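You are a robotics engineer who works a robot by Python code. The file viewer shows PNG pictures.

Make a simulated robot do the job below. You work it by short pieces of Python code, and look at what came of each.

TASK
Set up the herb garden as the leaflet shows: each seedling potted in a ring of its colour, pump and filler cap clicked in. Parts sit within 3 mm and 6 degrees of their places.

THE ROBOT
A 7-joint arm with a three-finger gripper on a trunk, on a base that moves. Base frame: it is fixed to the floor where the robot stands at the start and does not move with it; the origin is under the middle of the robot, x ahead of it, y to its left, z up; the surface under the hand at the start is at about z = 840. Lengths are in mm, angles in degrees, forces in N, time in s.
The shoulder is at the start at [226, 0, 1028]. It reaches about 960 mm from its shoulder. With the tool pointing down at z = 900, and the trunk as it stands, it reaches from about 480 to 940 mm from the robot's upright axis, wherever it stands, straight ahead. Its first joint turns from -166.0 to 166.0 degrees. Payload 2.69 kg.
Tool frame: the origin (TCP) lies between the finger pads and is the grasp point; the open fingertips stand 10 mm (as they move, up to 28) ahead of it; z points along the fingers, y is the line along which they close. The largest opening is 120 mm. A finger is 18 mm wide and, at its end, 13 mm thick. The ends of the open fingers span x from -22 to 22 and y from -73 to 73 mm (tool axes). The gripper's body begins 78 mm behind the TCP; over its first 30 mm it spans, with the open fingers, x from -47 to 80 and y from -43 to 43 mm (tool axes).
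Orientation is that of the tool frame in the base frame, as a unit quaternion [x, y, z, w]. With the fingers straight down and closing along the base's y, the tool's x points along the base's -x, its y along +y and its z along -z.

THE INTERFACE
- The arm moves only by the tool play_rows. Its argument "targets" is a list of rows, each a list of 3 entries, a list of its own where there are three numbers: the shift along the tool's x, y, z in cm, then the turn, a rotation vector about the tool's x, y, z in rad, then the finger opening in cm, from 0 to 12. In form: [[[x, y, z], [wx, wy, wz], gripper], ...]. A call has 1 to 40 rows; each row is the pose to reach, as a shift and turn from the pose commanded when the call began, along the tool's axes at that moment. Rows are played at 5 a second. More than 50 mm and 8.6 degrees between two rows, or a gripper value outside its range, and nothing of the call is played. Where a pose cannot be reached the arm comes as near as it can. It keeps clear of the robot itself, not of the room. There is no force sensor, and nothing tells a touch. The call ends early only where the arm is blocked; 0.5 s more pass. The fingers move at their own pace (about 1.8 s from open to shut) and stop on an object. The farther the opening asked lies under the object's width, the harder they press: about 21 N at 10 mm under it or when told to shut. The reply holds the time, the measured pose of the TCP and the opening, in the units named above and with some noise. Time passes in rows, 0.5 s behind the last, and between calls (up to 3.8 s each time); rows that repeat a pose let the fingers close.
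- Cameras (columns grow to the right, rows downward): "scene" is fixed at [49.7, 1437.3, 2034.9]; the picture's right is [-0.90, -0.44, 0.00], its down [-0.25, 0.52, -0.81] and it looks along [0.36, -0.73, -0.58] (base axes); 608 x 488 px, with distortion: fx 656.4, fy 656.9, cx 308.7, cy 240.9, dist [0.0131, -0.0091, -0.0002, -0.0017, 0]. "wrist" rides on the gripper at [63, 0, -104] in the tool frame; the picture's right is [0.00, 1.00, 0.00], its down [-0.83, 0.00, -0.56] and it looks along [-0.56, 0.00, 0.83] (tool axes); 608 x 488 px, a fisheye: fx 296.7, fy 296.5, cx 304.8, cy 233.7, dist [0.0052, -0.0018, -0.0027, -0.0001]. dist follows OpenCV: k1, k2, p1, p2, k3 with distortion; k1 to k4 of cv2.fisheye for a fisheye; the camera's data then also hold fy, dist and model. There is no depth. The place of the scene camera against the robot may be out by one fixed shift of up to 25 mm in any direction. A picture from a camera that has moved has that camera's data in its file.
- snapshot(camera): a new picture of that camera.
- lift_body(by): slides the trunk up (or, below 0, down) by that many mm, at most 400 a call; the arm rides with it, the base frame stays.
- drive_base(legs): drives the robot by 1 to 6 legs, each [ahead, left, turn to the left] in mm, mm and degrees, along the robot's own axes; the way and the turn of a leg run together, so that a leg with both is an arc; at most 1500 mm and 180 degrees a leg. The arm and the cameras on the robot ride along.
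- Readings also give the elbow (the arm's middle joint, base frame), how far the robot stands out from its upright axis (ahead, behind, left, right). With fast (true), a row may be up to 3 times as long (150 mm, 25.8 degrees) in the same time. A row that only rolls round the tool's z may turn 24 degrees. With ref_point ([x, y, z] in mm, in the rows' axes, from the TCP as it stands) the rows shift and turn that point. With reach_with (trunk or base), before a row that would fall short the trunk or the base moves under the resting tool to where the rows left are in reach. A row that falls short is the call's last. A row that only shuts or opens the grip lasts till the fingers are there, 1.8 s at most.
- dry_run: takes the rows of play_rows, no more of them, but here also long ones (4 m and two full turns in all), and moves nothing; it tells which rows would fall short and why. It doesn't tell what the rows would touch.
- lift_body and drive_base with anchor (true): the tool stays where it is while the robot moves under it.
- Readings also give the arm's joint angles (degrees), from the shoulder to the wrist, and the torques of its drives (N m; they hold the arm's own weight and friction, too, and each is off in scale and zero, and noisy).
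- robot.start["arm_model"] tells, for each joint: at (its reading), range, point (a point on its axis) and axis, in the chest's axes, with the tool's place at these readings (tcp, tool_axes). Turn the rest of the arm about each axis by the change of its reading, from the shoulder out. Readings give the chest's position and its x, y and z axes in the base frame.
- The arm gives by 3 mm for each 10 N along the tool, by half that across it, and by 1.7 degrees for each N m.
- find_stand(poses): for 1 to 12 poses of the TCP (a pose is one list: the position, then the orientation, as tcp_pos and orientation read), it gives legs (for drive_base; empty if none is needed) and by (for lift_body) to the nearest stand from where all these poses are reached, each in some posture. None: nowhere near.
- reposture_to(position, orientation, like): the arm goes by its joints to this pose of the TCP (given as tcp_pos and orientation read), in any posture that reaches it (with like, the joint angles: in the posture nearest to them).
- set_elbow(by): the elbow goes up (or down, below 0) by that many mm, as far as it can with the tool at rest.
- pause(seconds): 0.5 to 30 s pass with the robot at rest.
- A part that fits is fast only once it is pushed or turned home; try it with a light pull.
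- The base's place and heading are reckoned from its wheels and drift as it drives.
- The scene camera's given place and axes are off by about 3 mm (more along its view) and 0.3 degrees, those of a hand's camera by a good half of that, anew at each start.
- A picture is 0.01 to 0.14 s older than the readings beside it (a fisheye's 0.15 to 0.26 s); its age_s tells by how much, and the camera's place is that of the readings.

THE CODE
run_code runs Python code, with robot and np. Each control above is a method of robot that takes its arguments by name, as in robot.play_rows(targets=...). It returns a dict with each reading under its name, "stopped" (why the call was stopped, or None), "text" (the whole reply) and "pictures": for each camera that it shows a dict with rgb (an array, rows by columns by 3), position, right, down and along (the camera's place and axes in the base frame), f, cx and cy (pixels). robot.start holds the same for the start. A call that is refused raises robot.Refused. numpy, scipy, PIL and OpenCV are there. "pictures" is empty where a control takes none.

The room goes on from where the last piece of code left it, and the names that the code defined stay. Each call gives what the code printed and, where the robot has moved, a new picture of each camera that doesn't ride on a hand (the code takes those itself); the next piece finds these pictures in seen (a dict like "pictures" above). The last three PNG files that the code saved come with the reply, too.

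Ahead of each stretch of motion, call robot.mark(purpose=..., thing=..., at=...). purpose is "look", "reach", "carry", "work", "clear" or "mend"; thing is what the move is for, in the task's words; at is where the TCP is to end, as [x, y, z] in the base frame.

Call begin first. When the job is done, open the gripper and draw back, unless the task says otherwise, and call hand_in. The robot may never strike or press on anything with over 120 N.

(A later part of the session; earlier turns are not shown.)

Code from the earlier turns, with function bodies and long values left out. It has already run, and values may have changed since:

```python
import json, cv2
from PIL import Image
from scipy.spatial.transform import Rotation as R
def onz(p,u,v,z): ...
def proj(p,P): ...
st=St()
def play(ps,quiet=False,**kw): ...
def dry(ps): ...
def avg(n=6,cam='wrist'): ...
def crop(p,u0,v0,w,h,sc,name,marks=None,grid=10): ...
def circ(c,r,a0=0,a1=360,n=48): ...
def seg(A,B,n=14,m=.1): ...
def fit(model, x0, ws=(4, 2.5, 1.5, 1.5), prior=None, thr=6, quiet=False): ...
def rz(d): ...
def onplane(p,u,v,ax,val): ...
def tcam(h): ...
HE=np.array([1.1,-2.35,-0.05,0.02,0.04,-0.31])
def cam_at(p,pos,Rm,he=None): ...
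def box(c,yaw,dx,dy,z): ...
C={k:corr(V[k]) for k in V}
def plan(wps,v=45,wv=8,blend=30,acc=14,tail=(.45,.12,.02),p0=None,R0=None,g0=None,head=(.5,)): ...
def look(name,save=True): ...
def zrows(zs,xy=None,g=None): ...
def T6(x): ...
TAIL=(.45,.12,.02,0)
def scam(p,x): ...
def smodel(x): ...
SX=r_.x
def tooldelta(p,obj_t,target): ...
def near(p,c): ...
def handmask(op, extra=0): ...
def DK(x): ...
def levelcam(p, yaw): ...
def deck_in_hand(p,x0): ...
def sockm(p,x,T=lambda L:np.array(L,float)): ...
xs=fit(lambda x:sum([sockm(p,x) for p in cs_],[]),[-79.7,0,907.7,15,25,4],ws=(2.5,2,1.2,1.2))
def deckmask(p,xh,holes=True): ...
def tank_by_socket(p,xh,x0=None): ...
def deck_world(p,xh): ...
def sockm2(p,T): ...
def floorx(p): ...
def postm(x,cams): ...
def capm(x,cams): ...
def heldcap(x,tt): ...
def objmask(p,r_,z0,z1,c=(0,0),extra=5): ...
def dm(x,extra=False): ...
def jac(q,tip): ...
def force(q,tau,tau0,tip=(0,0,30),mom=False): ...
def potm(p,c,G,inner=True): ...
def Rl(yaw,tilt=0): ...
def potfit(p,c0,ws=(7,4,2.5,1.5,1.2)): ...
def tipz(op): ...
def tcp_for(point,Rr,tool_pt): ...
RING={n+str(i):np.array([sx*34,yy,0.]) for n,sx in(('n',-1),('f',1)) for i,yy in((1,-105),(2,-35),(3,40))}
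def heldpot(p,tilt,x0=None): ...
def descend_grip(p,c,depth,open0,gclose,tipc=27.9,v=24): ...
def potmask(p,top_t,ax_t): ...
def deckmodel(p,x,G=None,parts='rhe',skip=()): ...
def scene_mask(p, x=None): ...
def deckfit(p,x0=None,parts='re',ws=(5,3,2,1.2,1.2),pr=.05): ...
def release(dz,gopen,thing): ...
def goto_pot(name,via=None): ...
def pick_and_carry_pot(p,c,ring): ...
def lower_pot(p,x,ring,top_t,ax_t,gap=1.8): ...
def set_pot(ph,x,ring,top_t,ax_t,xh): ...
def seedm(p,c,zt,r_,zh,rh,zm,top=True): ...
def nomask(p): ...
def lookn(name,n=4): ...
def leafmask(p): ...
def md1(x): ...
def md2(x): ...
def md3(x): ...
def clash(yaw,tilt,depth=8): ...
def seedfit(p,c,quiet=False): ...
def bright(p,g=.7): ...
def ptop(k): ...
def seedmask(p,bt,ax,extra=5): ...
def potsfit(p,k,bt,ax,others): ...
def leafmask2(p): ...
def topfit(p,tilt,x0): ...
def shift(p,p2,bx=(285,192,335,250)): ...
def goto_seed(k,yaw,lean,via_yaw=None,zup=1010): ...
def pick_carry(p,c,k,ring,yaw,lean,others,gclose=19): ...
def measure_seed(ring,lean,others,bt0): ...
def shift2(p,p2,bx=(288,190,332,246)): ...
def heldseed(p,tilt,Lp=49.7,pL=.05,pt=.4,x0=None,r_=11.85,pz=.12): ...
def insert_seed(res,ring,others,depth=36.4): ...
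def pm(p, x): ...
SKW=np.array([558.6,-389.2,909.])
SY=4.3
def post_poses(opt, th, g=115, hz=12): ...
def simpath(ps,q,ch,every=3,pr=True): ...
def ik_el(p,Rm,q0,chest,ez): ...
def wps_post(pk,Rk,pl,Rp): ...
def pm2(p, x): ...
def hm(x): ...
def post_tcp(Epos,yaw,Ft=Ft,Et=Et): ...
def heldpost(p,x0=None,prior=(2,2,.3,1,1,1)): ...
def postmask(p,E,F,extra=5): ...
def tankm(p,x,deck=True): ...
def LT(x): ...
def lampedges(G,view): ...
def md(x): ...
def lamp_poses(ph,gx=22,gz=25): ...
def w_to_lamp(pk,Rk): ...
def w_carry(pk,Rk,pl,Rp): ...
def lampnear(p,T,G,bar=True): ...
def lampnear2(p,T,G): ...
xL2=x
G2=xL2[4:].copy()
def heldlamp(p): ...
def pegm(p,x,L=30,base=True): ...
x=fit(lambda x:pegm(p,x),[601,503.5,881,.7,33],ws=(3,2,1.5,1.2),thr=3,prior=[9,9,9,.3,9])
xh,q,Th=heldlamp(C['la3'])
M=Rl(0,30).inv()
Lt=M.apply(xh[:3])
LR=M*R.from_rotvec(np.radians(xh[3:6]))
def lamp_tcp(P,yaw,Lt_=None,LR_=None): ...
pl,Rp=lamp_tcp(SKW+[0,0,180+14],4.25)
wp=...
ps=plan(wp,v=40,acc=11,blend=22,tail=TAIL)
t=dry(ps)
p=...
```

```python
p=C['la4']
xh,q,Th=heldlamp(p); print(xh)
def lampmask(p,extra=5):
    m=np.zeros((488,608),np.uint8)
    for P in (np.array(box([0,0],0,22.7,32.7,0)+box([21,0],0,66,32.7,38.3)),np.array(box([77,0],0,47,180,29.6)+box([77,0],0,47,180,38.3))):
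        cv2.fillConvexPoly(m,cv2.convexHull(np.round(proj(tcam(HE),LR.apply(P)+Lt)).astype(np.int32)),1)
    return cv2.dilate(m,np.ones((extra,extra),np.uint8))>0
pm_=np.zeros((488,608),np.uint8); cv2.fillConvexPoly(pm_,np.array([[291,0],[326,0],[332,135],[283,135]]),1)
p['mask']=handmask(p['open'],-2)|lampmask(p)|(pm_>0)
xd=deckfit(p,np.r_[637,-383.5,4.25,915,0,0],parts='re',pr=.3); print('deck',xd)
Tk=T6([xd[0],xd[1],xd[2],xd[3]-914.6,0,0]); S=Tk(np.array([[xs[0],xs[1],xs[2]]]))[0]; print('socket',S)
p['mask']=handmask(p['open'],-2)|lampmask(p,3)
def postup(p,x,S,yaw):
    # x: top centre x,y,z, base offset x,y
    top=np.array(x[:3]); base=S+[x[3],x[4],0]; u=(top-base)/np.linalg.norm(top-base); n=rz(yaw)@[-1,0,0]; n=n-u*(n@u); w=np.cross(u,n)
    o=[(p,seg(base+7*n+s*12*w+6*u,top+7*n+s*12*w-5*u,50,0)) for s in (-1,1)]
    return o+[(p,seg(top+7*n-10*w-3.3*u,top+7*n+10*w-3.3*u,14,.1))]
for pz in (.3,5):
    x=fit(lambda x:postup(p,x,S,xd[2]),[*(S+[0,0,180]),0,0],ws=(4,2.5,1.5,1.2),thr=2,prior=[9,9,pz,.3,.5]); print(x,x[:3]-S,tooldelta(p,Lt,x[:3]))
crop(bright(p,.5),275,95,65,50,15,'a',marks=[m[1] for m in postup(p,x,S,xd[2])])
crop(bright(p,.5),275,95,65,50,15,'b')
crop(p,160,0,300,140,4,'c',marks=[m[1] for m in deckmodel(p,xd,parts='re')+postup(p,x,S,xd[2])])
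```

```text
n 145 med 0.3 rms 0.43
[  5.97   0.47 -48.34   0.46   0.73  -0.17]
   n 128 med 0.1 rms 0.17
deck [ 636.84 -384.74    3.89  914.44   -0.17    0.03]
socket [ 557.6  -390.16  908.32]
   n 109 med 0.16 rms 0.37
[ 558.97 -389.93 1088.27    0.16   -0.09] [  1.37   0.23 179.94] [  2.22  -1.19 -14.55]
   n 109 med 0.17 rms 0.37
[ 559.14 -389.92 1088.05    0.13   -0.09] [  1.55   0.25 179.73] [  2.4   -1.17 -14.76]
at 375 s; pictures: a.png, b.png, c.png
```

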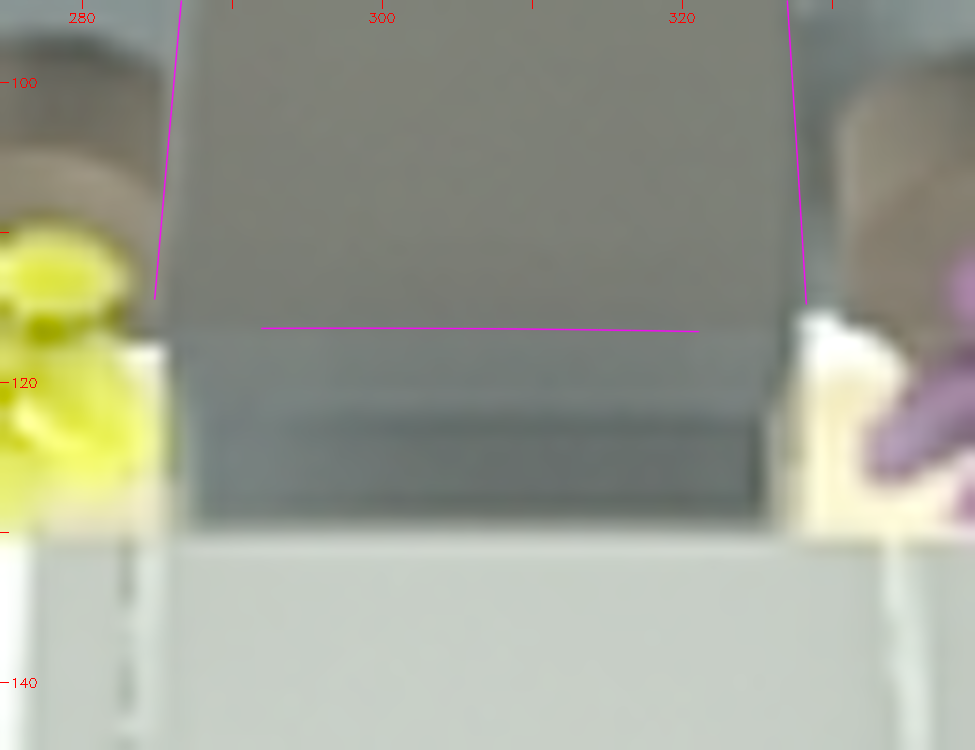

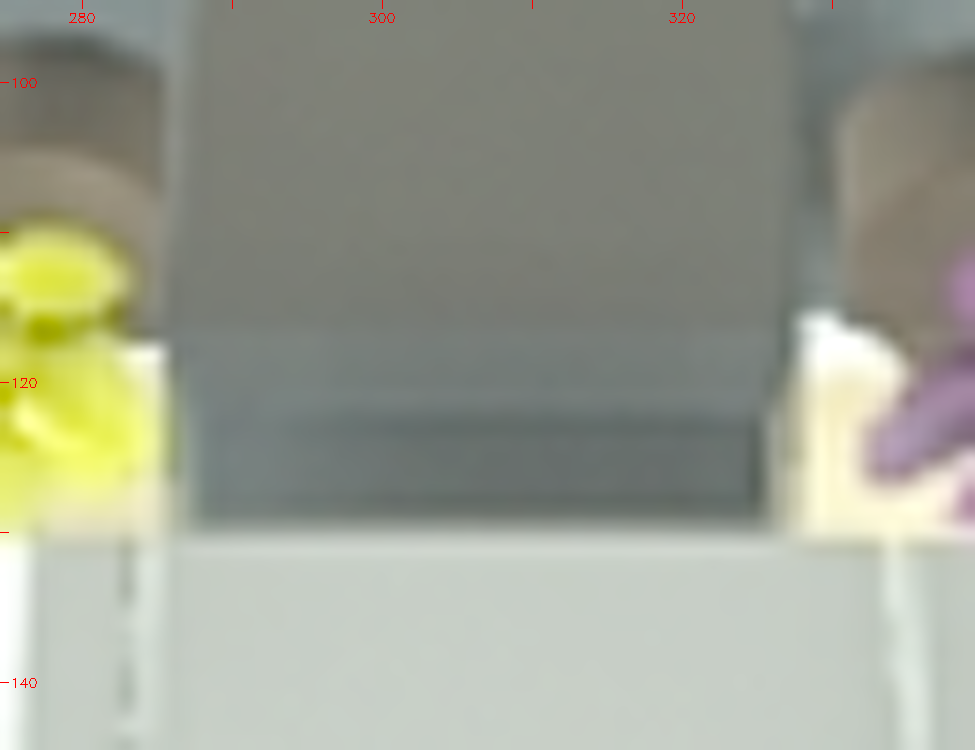

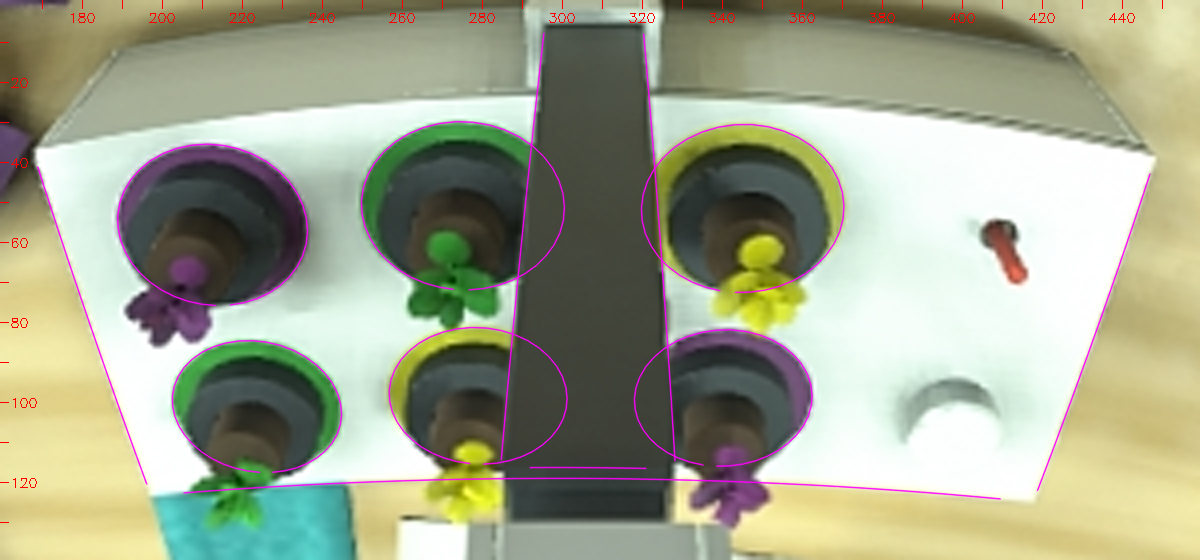

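```python
tau0=np.array(st.r['joint torques']); xy=st.p[:2]+[2.2,-1.15]; z0=st.p[2]-14.6
r=play(zrows([z0+12,z0+8,z0+4,z0+1,z0-1.2,z0-3.5,z0-6,z0-8.5,z0-9,z0-9,z0-9],xy))
p=look('la5'); print(force(r['joint angles'],r['joint torques'],tau0,tip=Lt))
print(heldlamp(p)[0])
p['mask']=handmask(p['open'],-2)|lampmask(p)|(pm_>0)
xd=deckfit(p,xd,parts='re',pr=.3); Tk=T6([xd[0],xd[1],xd[2],xd[3]-914.6,0,0]); S=Tk(np.array([[xs[0],xs[1],xs[2]]]))[0]; print('deck',xd,'mouth rel. socket',-tooldelta(p,Lt,S))
crop(bright(p,.6),265,95,90,70,11,'a')
```

```text
t 377.1 tcp [553.5, -389.6, 1128.6] err [-0.31  0.74 -0.37] rot [-0.18 -0.05 -0.23] open 32.7 stopped None
  q [111.9, 99.7, -52.6, 76.9, 108.4, -102.3, -27.6] tau [0.54, 20.83, 10.17, 2.78, 0.51, 0.83, 0.03] base [90.9, 120.1, 0.2] chest [218.1, 117.3, 1027.7]
la5 snap-cmd [-0.43  1.79 -0.12] [-0.16 -0.04 -0.32]
[-0.23 -0.15  0.36]
   n 139 med 0.25 rms 0.48
[  6.54   0.09 -49.01   0.4    0.36   0.22]
   n 131 med 0.09 rms 0.14
deck [ 638.71 -383.18    3.89  914.89   -0.14    0.06] mouth rel. socket [  0.95  -0.14 170.52]
at 377 s; pictures: scene, v.png, a.png
```

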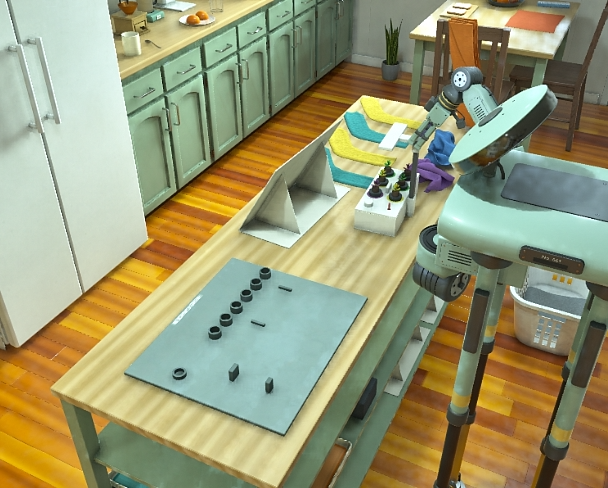

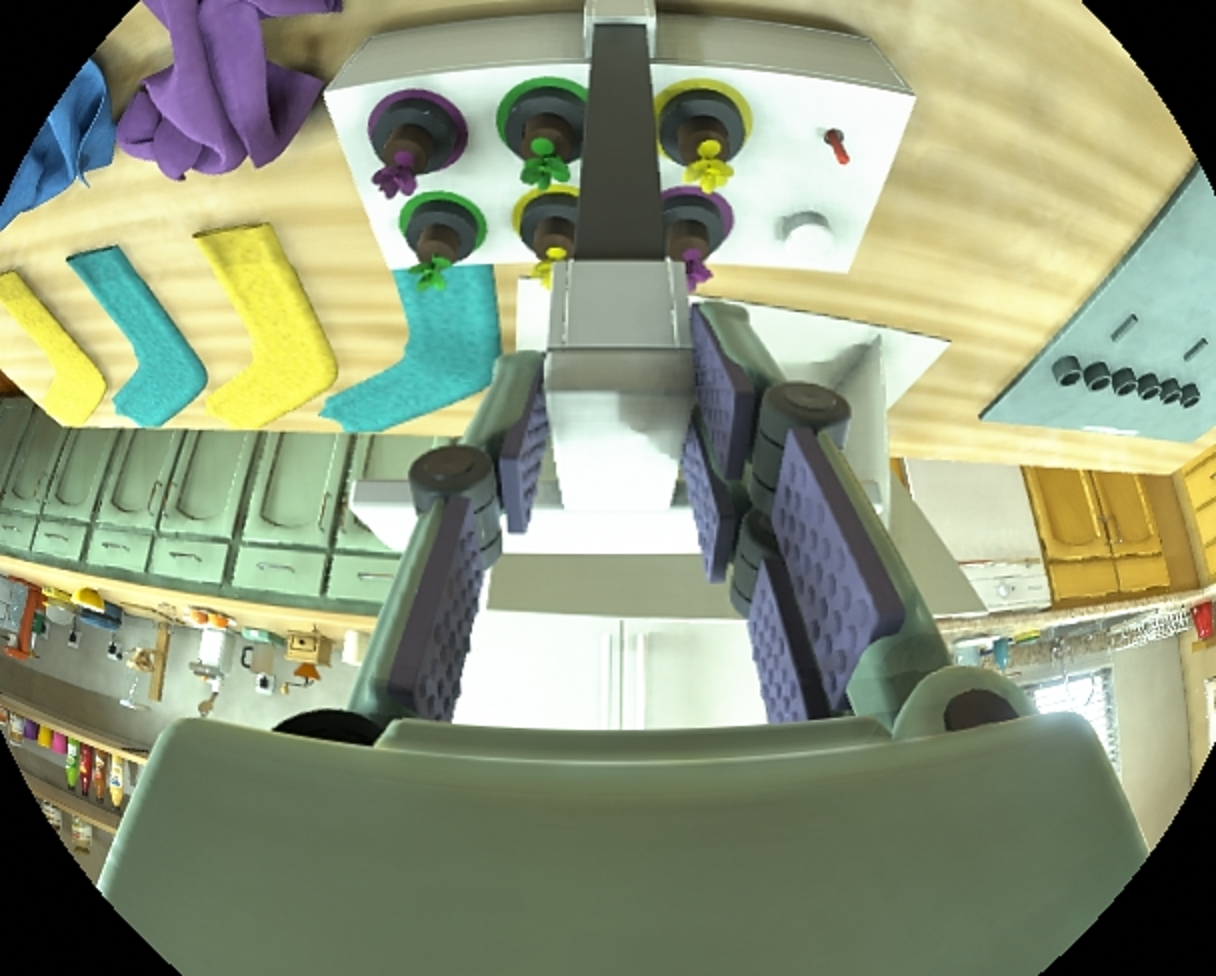

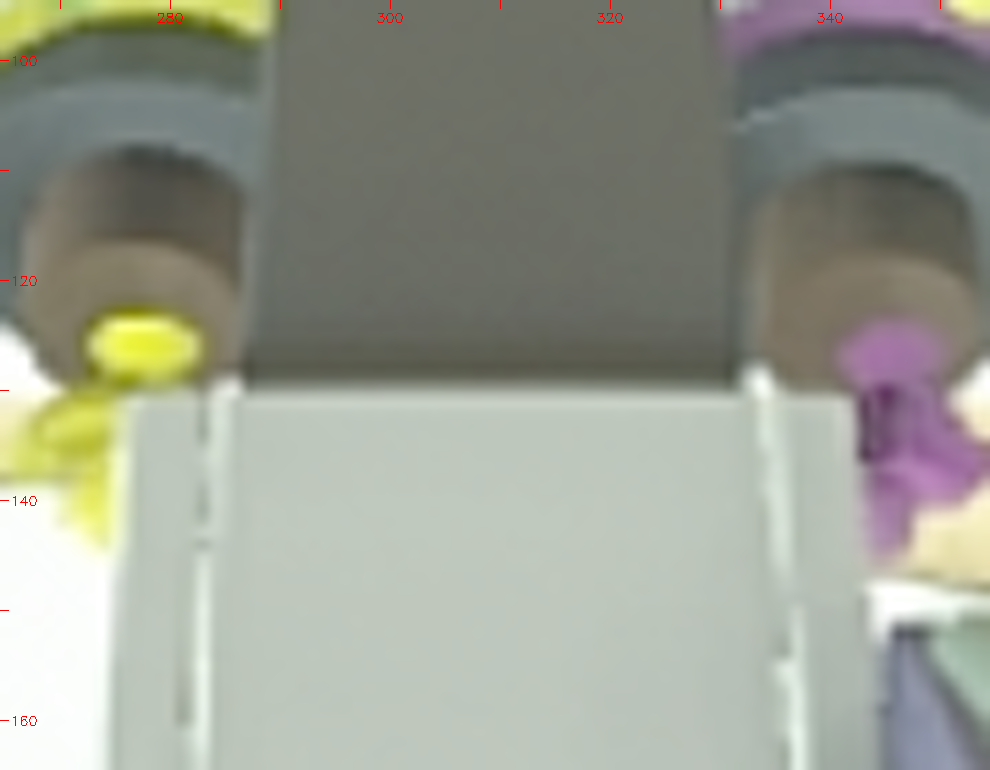

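```python
xy=st.p[:2]+[-.7,0.1]
r=play(zrows([z0-12,z0-18,z0-24,z0-28,z0-30.3,z0-31.3,z0-31.5,z0-31.5,z0-31.5],xy))
p=look('la6',save=False); print(force(r['joint angles'],r['joint torques'],tau0,tip=Lt))
print(heldlamp(p)[0])
pm_=np.zeros((488,608),np.uint8); cv2.fillConvexPoly(pm_,np.array([[290,0],[329,0],[336,135],[283,135]]),1)
p['mask']=handmask(p['open'],-2)|lampmask(p)|(pm_>0)
xd=deckfit(p,xd,parts='re',pr=.3); Tk=T6([xd[0],xd[1],xd[2],xd[3]-914.6,0,0]); S=Tk(np.array([[xs[0],xs[1],xs[2]]]))[0]; print('deck',xd,'mouth rel. socket',-tooldelta(p,Lt,S))
crop(p,140,0,340,290,3,'a')
```

```text
t 379.0 tcp [552.2, -388.2, 1111.1] err [-0.91  2.04  4.63] rot [-0.14 -0.41 -0.34] open 32.7 stopped None
  q [113.2, 97.6, -53.6, 79.7, 108.0, -100.5, -27.5] tau [0.49, 16.62, 6.21, 3.25, -0.17, -0.29, -0.04] base [90.9, 120.1, 0.2] chest [218.0, 118.0, 1028.4]
la6 snap-cmd [-1.85  2.3   4.8 ] [-0.04 -0.42 -0.22]
[-0.19 -0.57 -9.91]
   n 146 med 0.31 rms 0.46
[  5.42  -0.01 -47.91   0.79   0.92   0.62]
   n 123 med 0.08 rms 0.14
deck [ 637.87 -382.06    3.98  914.96   -0.04    0.19] mouth rel. socket [ -0.02  -0.41 152.9 ]
at 379 s; pictures: scene, a.png
```

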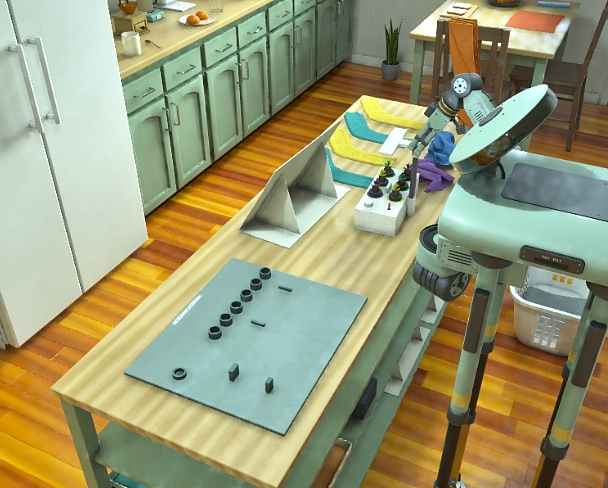

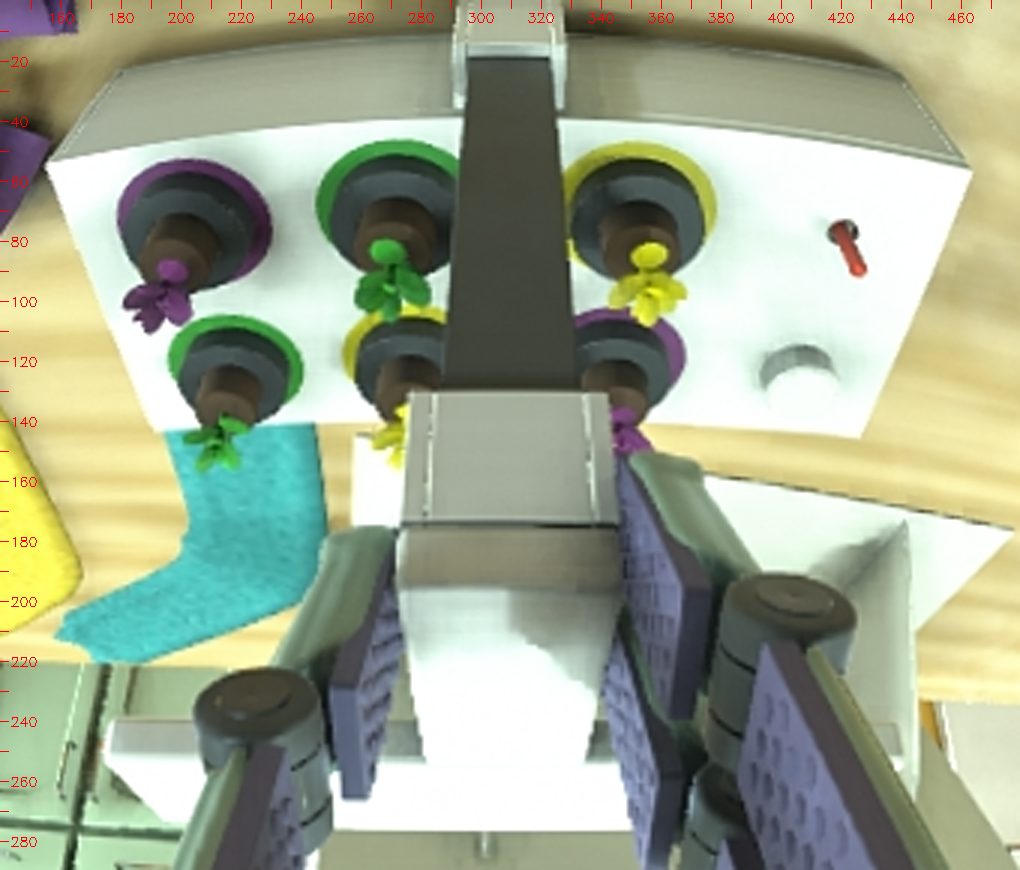

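```python
for k in ('la2','la3','la6'):
    xh,q,Th=heldlamp(C[k])
    col=C[k]['lin'][:,295:322].mean((1,2)); v=168+np.argmin(col[168:180]); y0,y1,y2=col[v-1:v+2]; vg=v+.5*(y0-y2)/(y0-2*y1+y2)
    zz=np.linspace(20,36,161); vv=proj(q,Th(np.stack([0*zz-11.35,0*zz,zz],1)))[:,1]
    print(k,'groove row',vg.round(2),'height above mouth',np.interp(vg,vv,zz).round(2))
# peg height as a second check
p=C['la3']; print(onz(p,309,76,848.5),onplane(p,309,104.3,0,597.35))
```

```text
n 157 med 0.15 rms 0.32
la2 groove row 174.19 height above mouth 27.97
   n 153 med 0.15 rms 0.3
la3 groove row 174.11 height above mouth 27.97
   n 146 med 0.31 rms 0.46
la6 groove row 174.38 height above mouth 27.17
[597.35 504.48 848.5 ] [597.35 504.25 879.29]
at 379 s; pictures: none, as the robot has not moved
```

```python
end=st.p+rz(SY)@[-95,0,50]
robot.mark(purpose='clear',thing='lamp',at=[float(a) for a in end])
r=play(zrows([st.p[2]+2.5,st.p[2]+4])+zrows([st.p[2]+4],g=58),quiet=True); print(r['opening'])
ps=plan([(st.p+rz(SY)@[-30,0,26],None,62),(end,None,75)],v=28,acc=9,blend=12,tail=TAIL); t=dry(ps); print(t)
if 'every row' in t:
    r=play(ps); p=look('end1')
```

```text
57.6
every row is in reach
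t 382.4 tcp [458.5, -396.8, 1157.6] err [0.12 0.57 1.13] rot [ 0.34 -0.17  0.03] open 75.2 stopped None
  q [118.3, 98.6, -45.8, 74.2, 108.9, -111.2, -33.2] tau [0.13, 21.1, 8.76, 3.37, 0.5, 0.64, 0.02] base [90.9, 120.1, 0.2] chest [218.4, 117.5, 1029.8]
end1 snap-cmd [-0.37  0.28  1.38] [ 0.27 -0.07 -0.3 ]
at 382 s; pictures: scene, v.png
```

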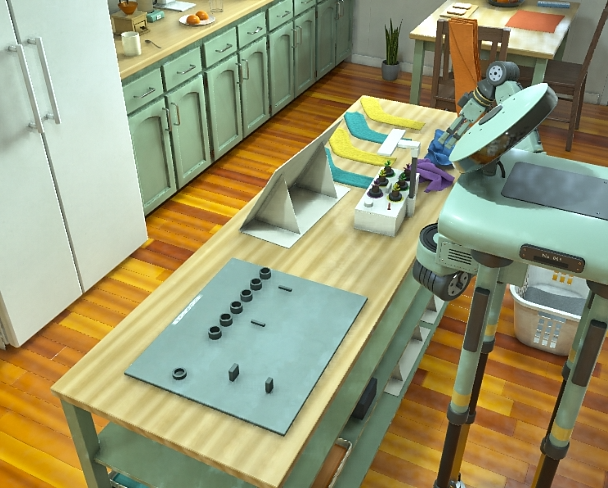

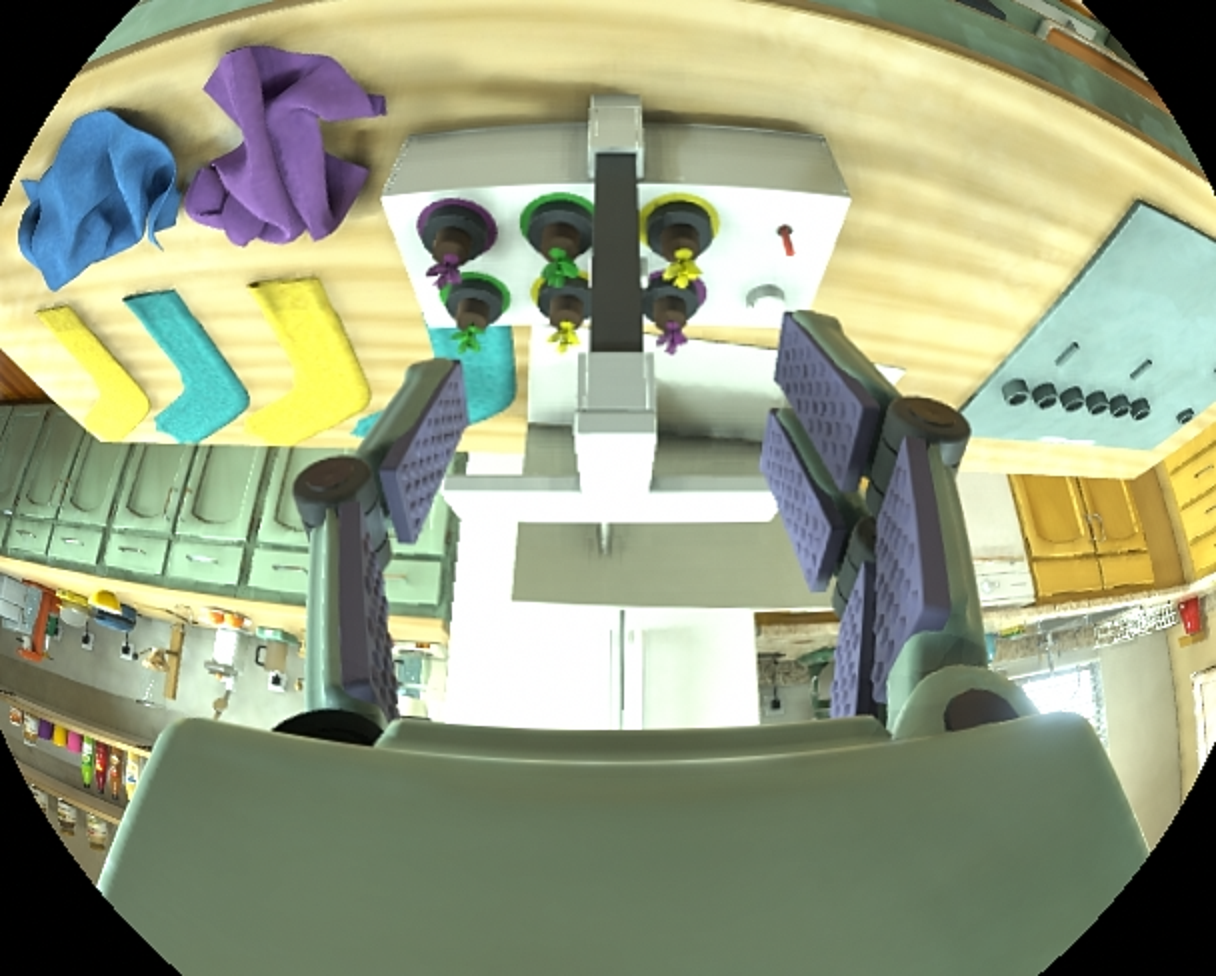

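```python
p=C['end1']
pm_=np.zeros((488,608),np.uint8); cv2.fillConvexPoly(pm_,np.array([[292,45],[324,45],[330,215],[285,215]]),1)
p['mask']=handmask(p['open'],0)|(pm_>0)
xd=deckfit(p,np.r_[637.5,-383.5,4.0,915,0,0],parts='re',pr=.3); Tk=T6([xd[0],xd[1],xd[2],xd[3]-914.6,0,0]); S=Tk(np.array([[xs[0],xs[1],xs[2]]]))[0]; print('deck',xd,S)
p['mask']=handmask(p['open'],0)
def TL(x):
    Rm=rz(xd[2])@R.from_rotvec(np.radians(x[3:6])).as_matrix(); return lambda L:np.array(L,float)@Rm.T+S+rz(xd[2])@x[:3]
x=fit(lambda x:lampnear2(p,TL(x),G2),[2,0,152,0,2,0],ws=(4,2.5,1.5,1.2),thr=4); print('lamp mouth rel. socket, tilt',x)
mk=[m[1] for m in lampnear2(p,TL(x),G2)]
for k in RING:
    c=DK(xd)(RING[k]); a0=near(p,c); mk+=[circ(c+[0,0,11.8],21.3,a0-90,a0+90),circ(c+[0,0,25.5],11.85,a0-80,a0+80)]
c=DK(xd)(np.array([34,112,0.])); mk+=[circ(c,14.5,near(p,c)-80,near(p,c)+80)]
crop(p,185,40,250,230,4,'a',marks=mk)
sc=scam(avg(12,'scene'),SX); s0=robot.start['pictures']['scene']['rgb']
Image.fromarray(cv2.resize(np.hstack([s0[60:450,90:500],sc['rgb'][60:450,90:500]]),None,fx=1.8,fy=1.8,interpolation=cv2.INTER_CUBIC)).save('b.png')
crop(sc,340,110,110,130,8,'c',grid=0)
```

```text
n 88 med 0.1 rms 0.19
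deck [ 638.64 -385.02    3.99  915.43   -0.07   -0.11] [ 559.4  -390.58  909.31]
   n 311 med 0.3 rms 0.47
lamp mouth rel. socket, tilt [  3.2   -0.   152.33   0.17   2.86  -0.21]
at 382 s; pictures: a.png, b.png, c.png
```

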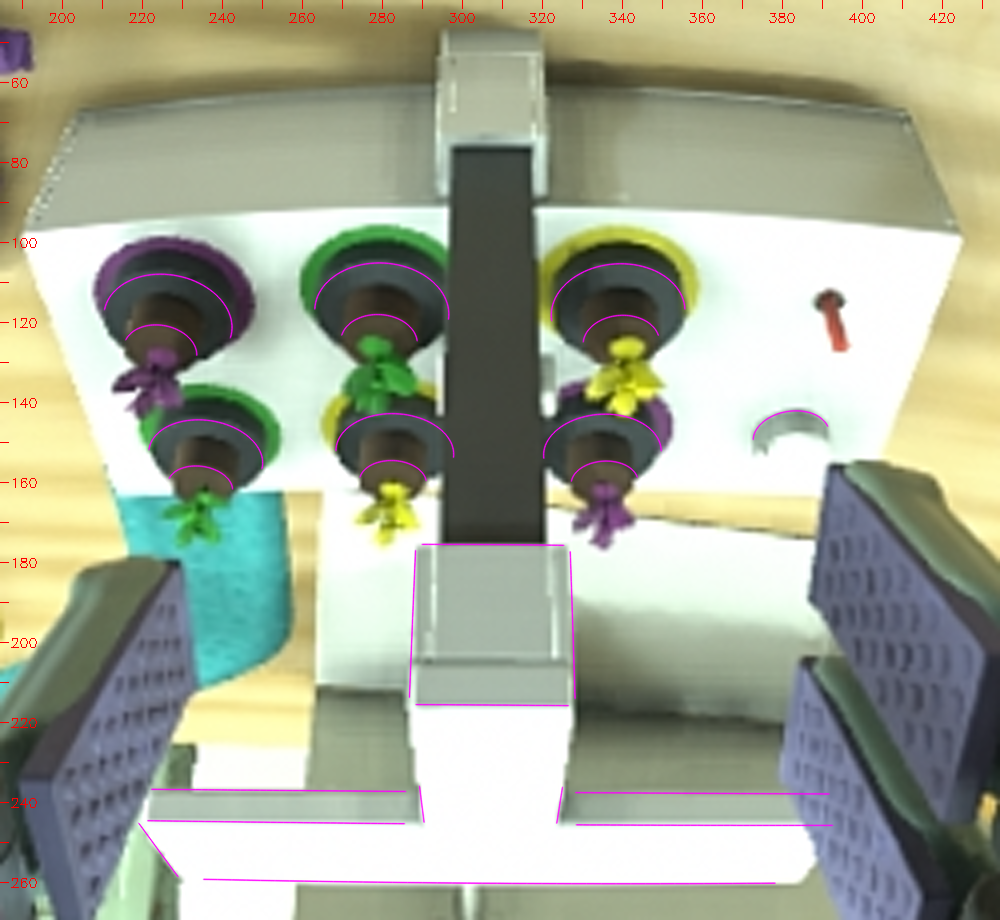

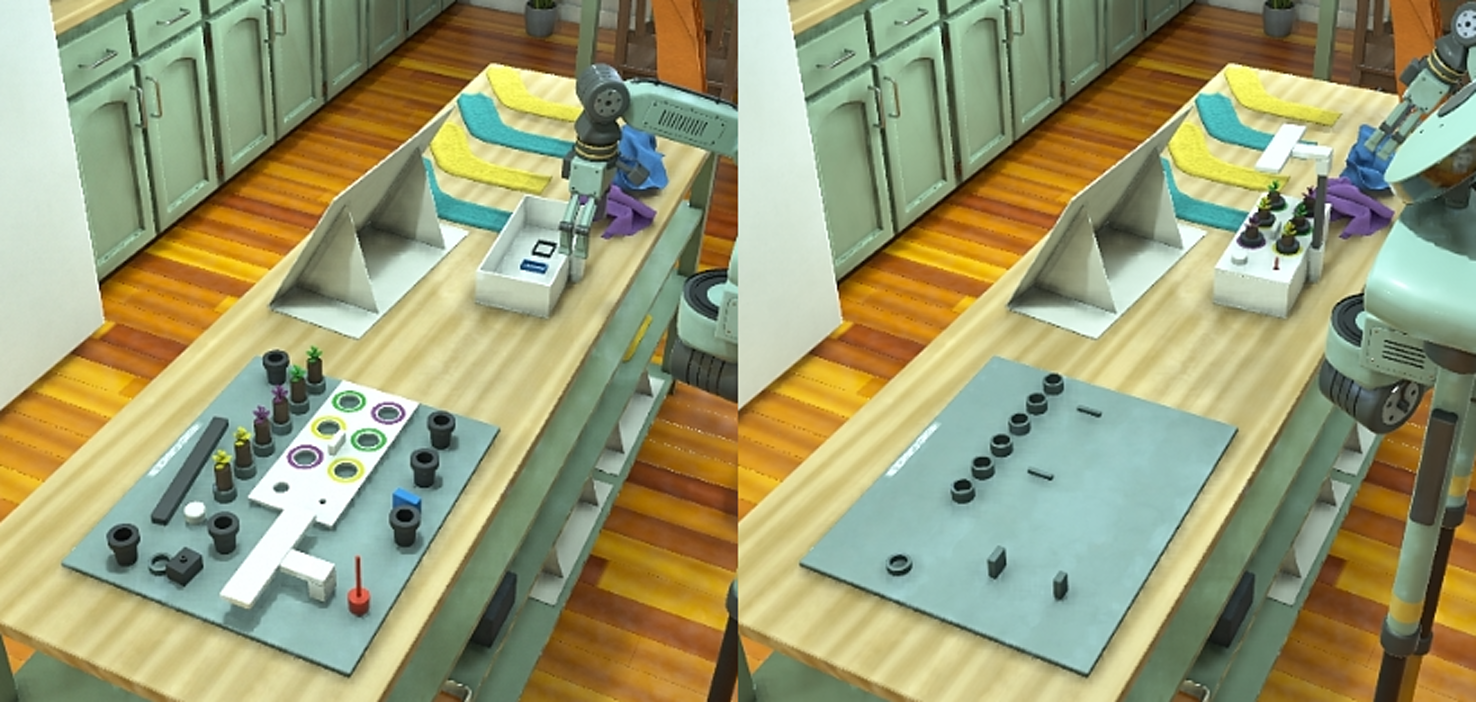

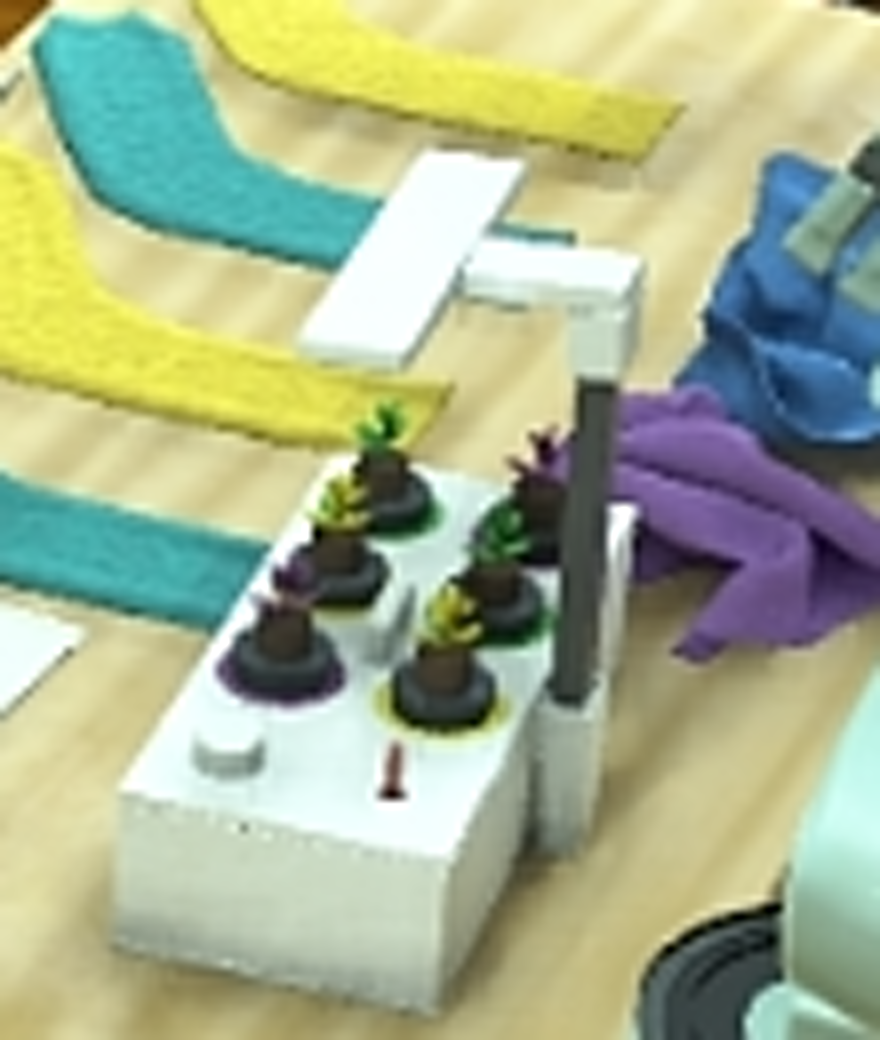

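Request:
hand_in()

```text
Handed in.
```

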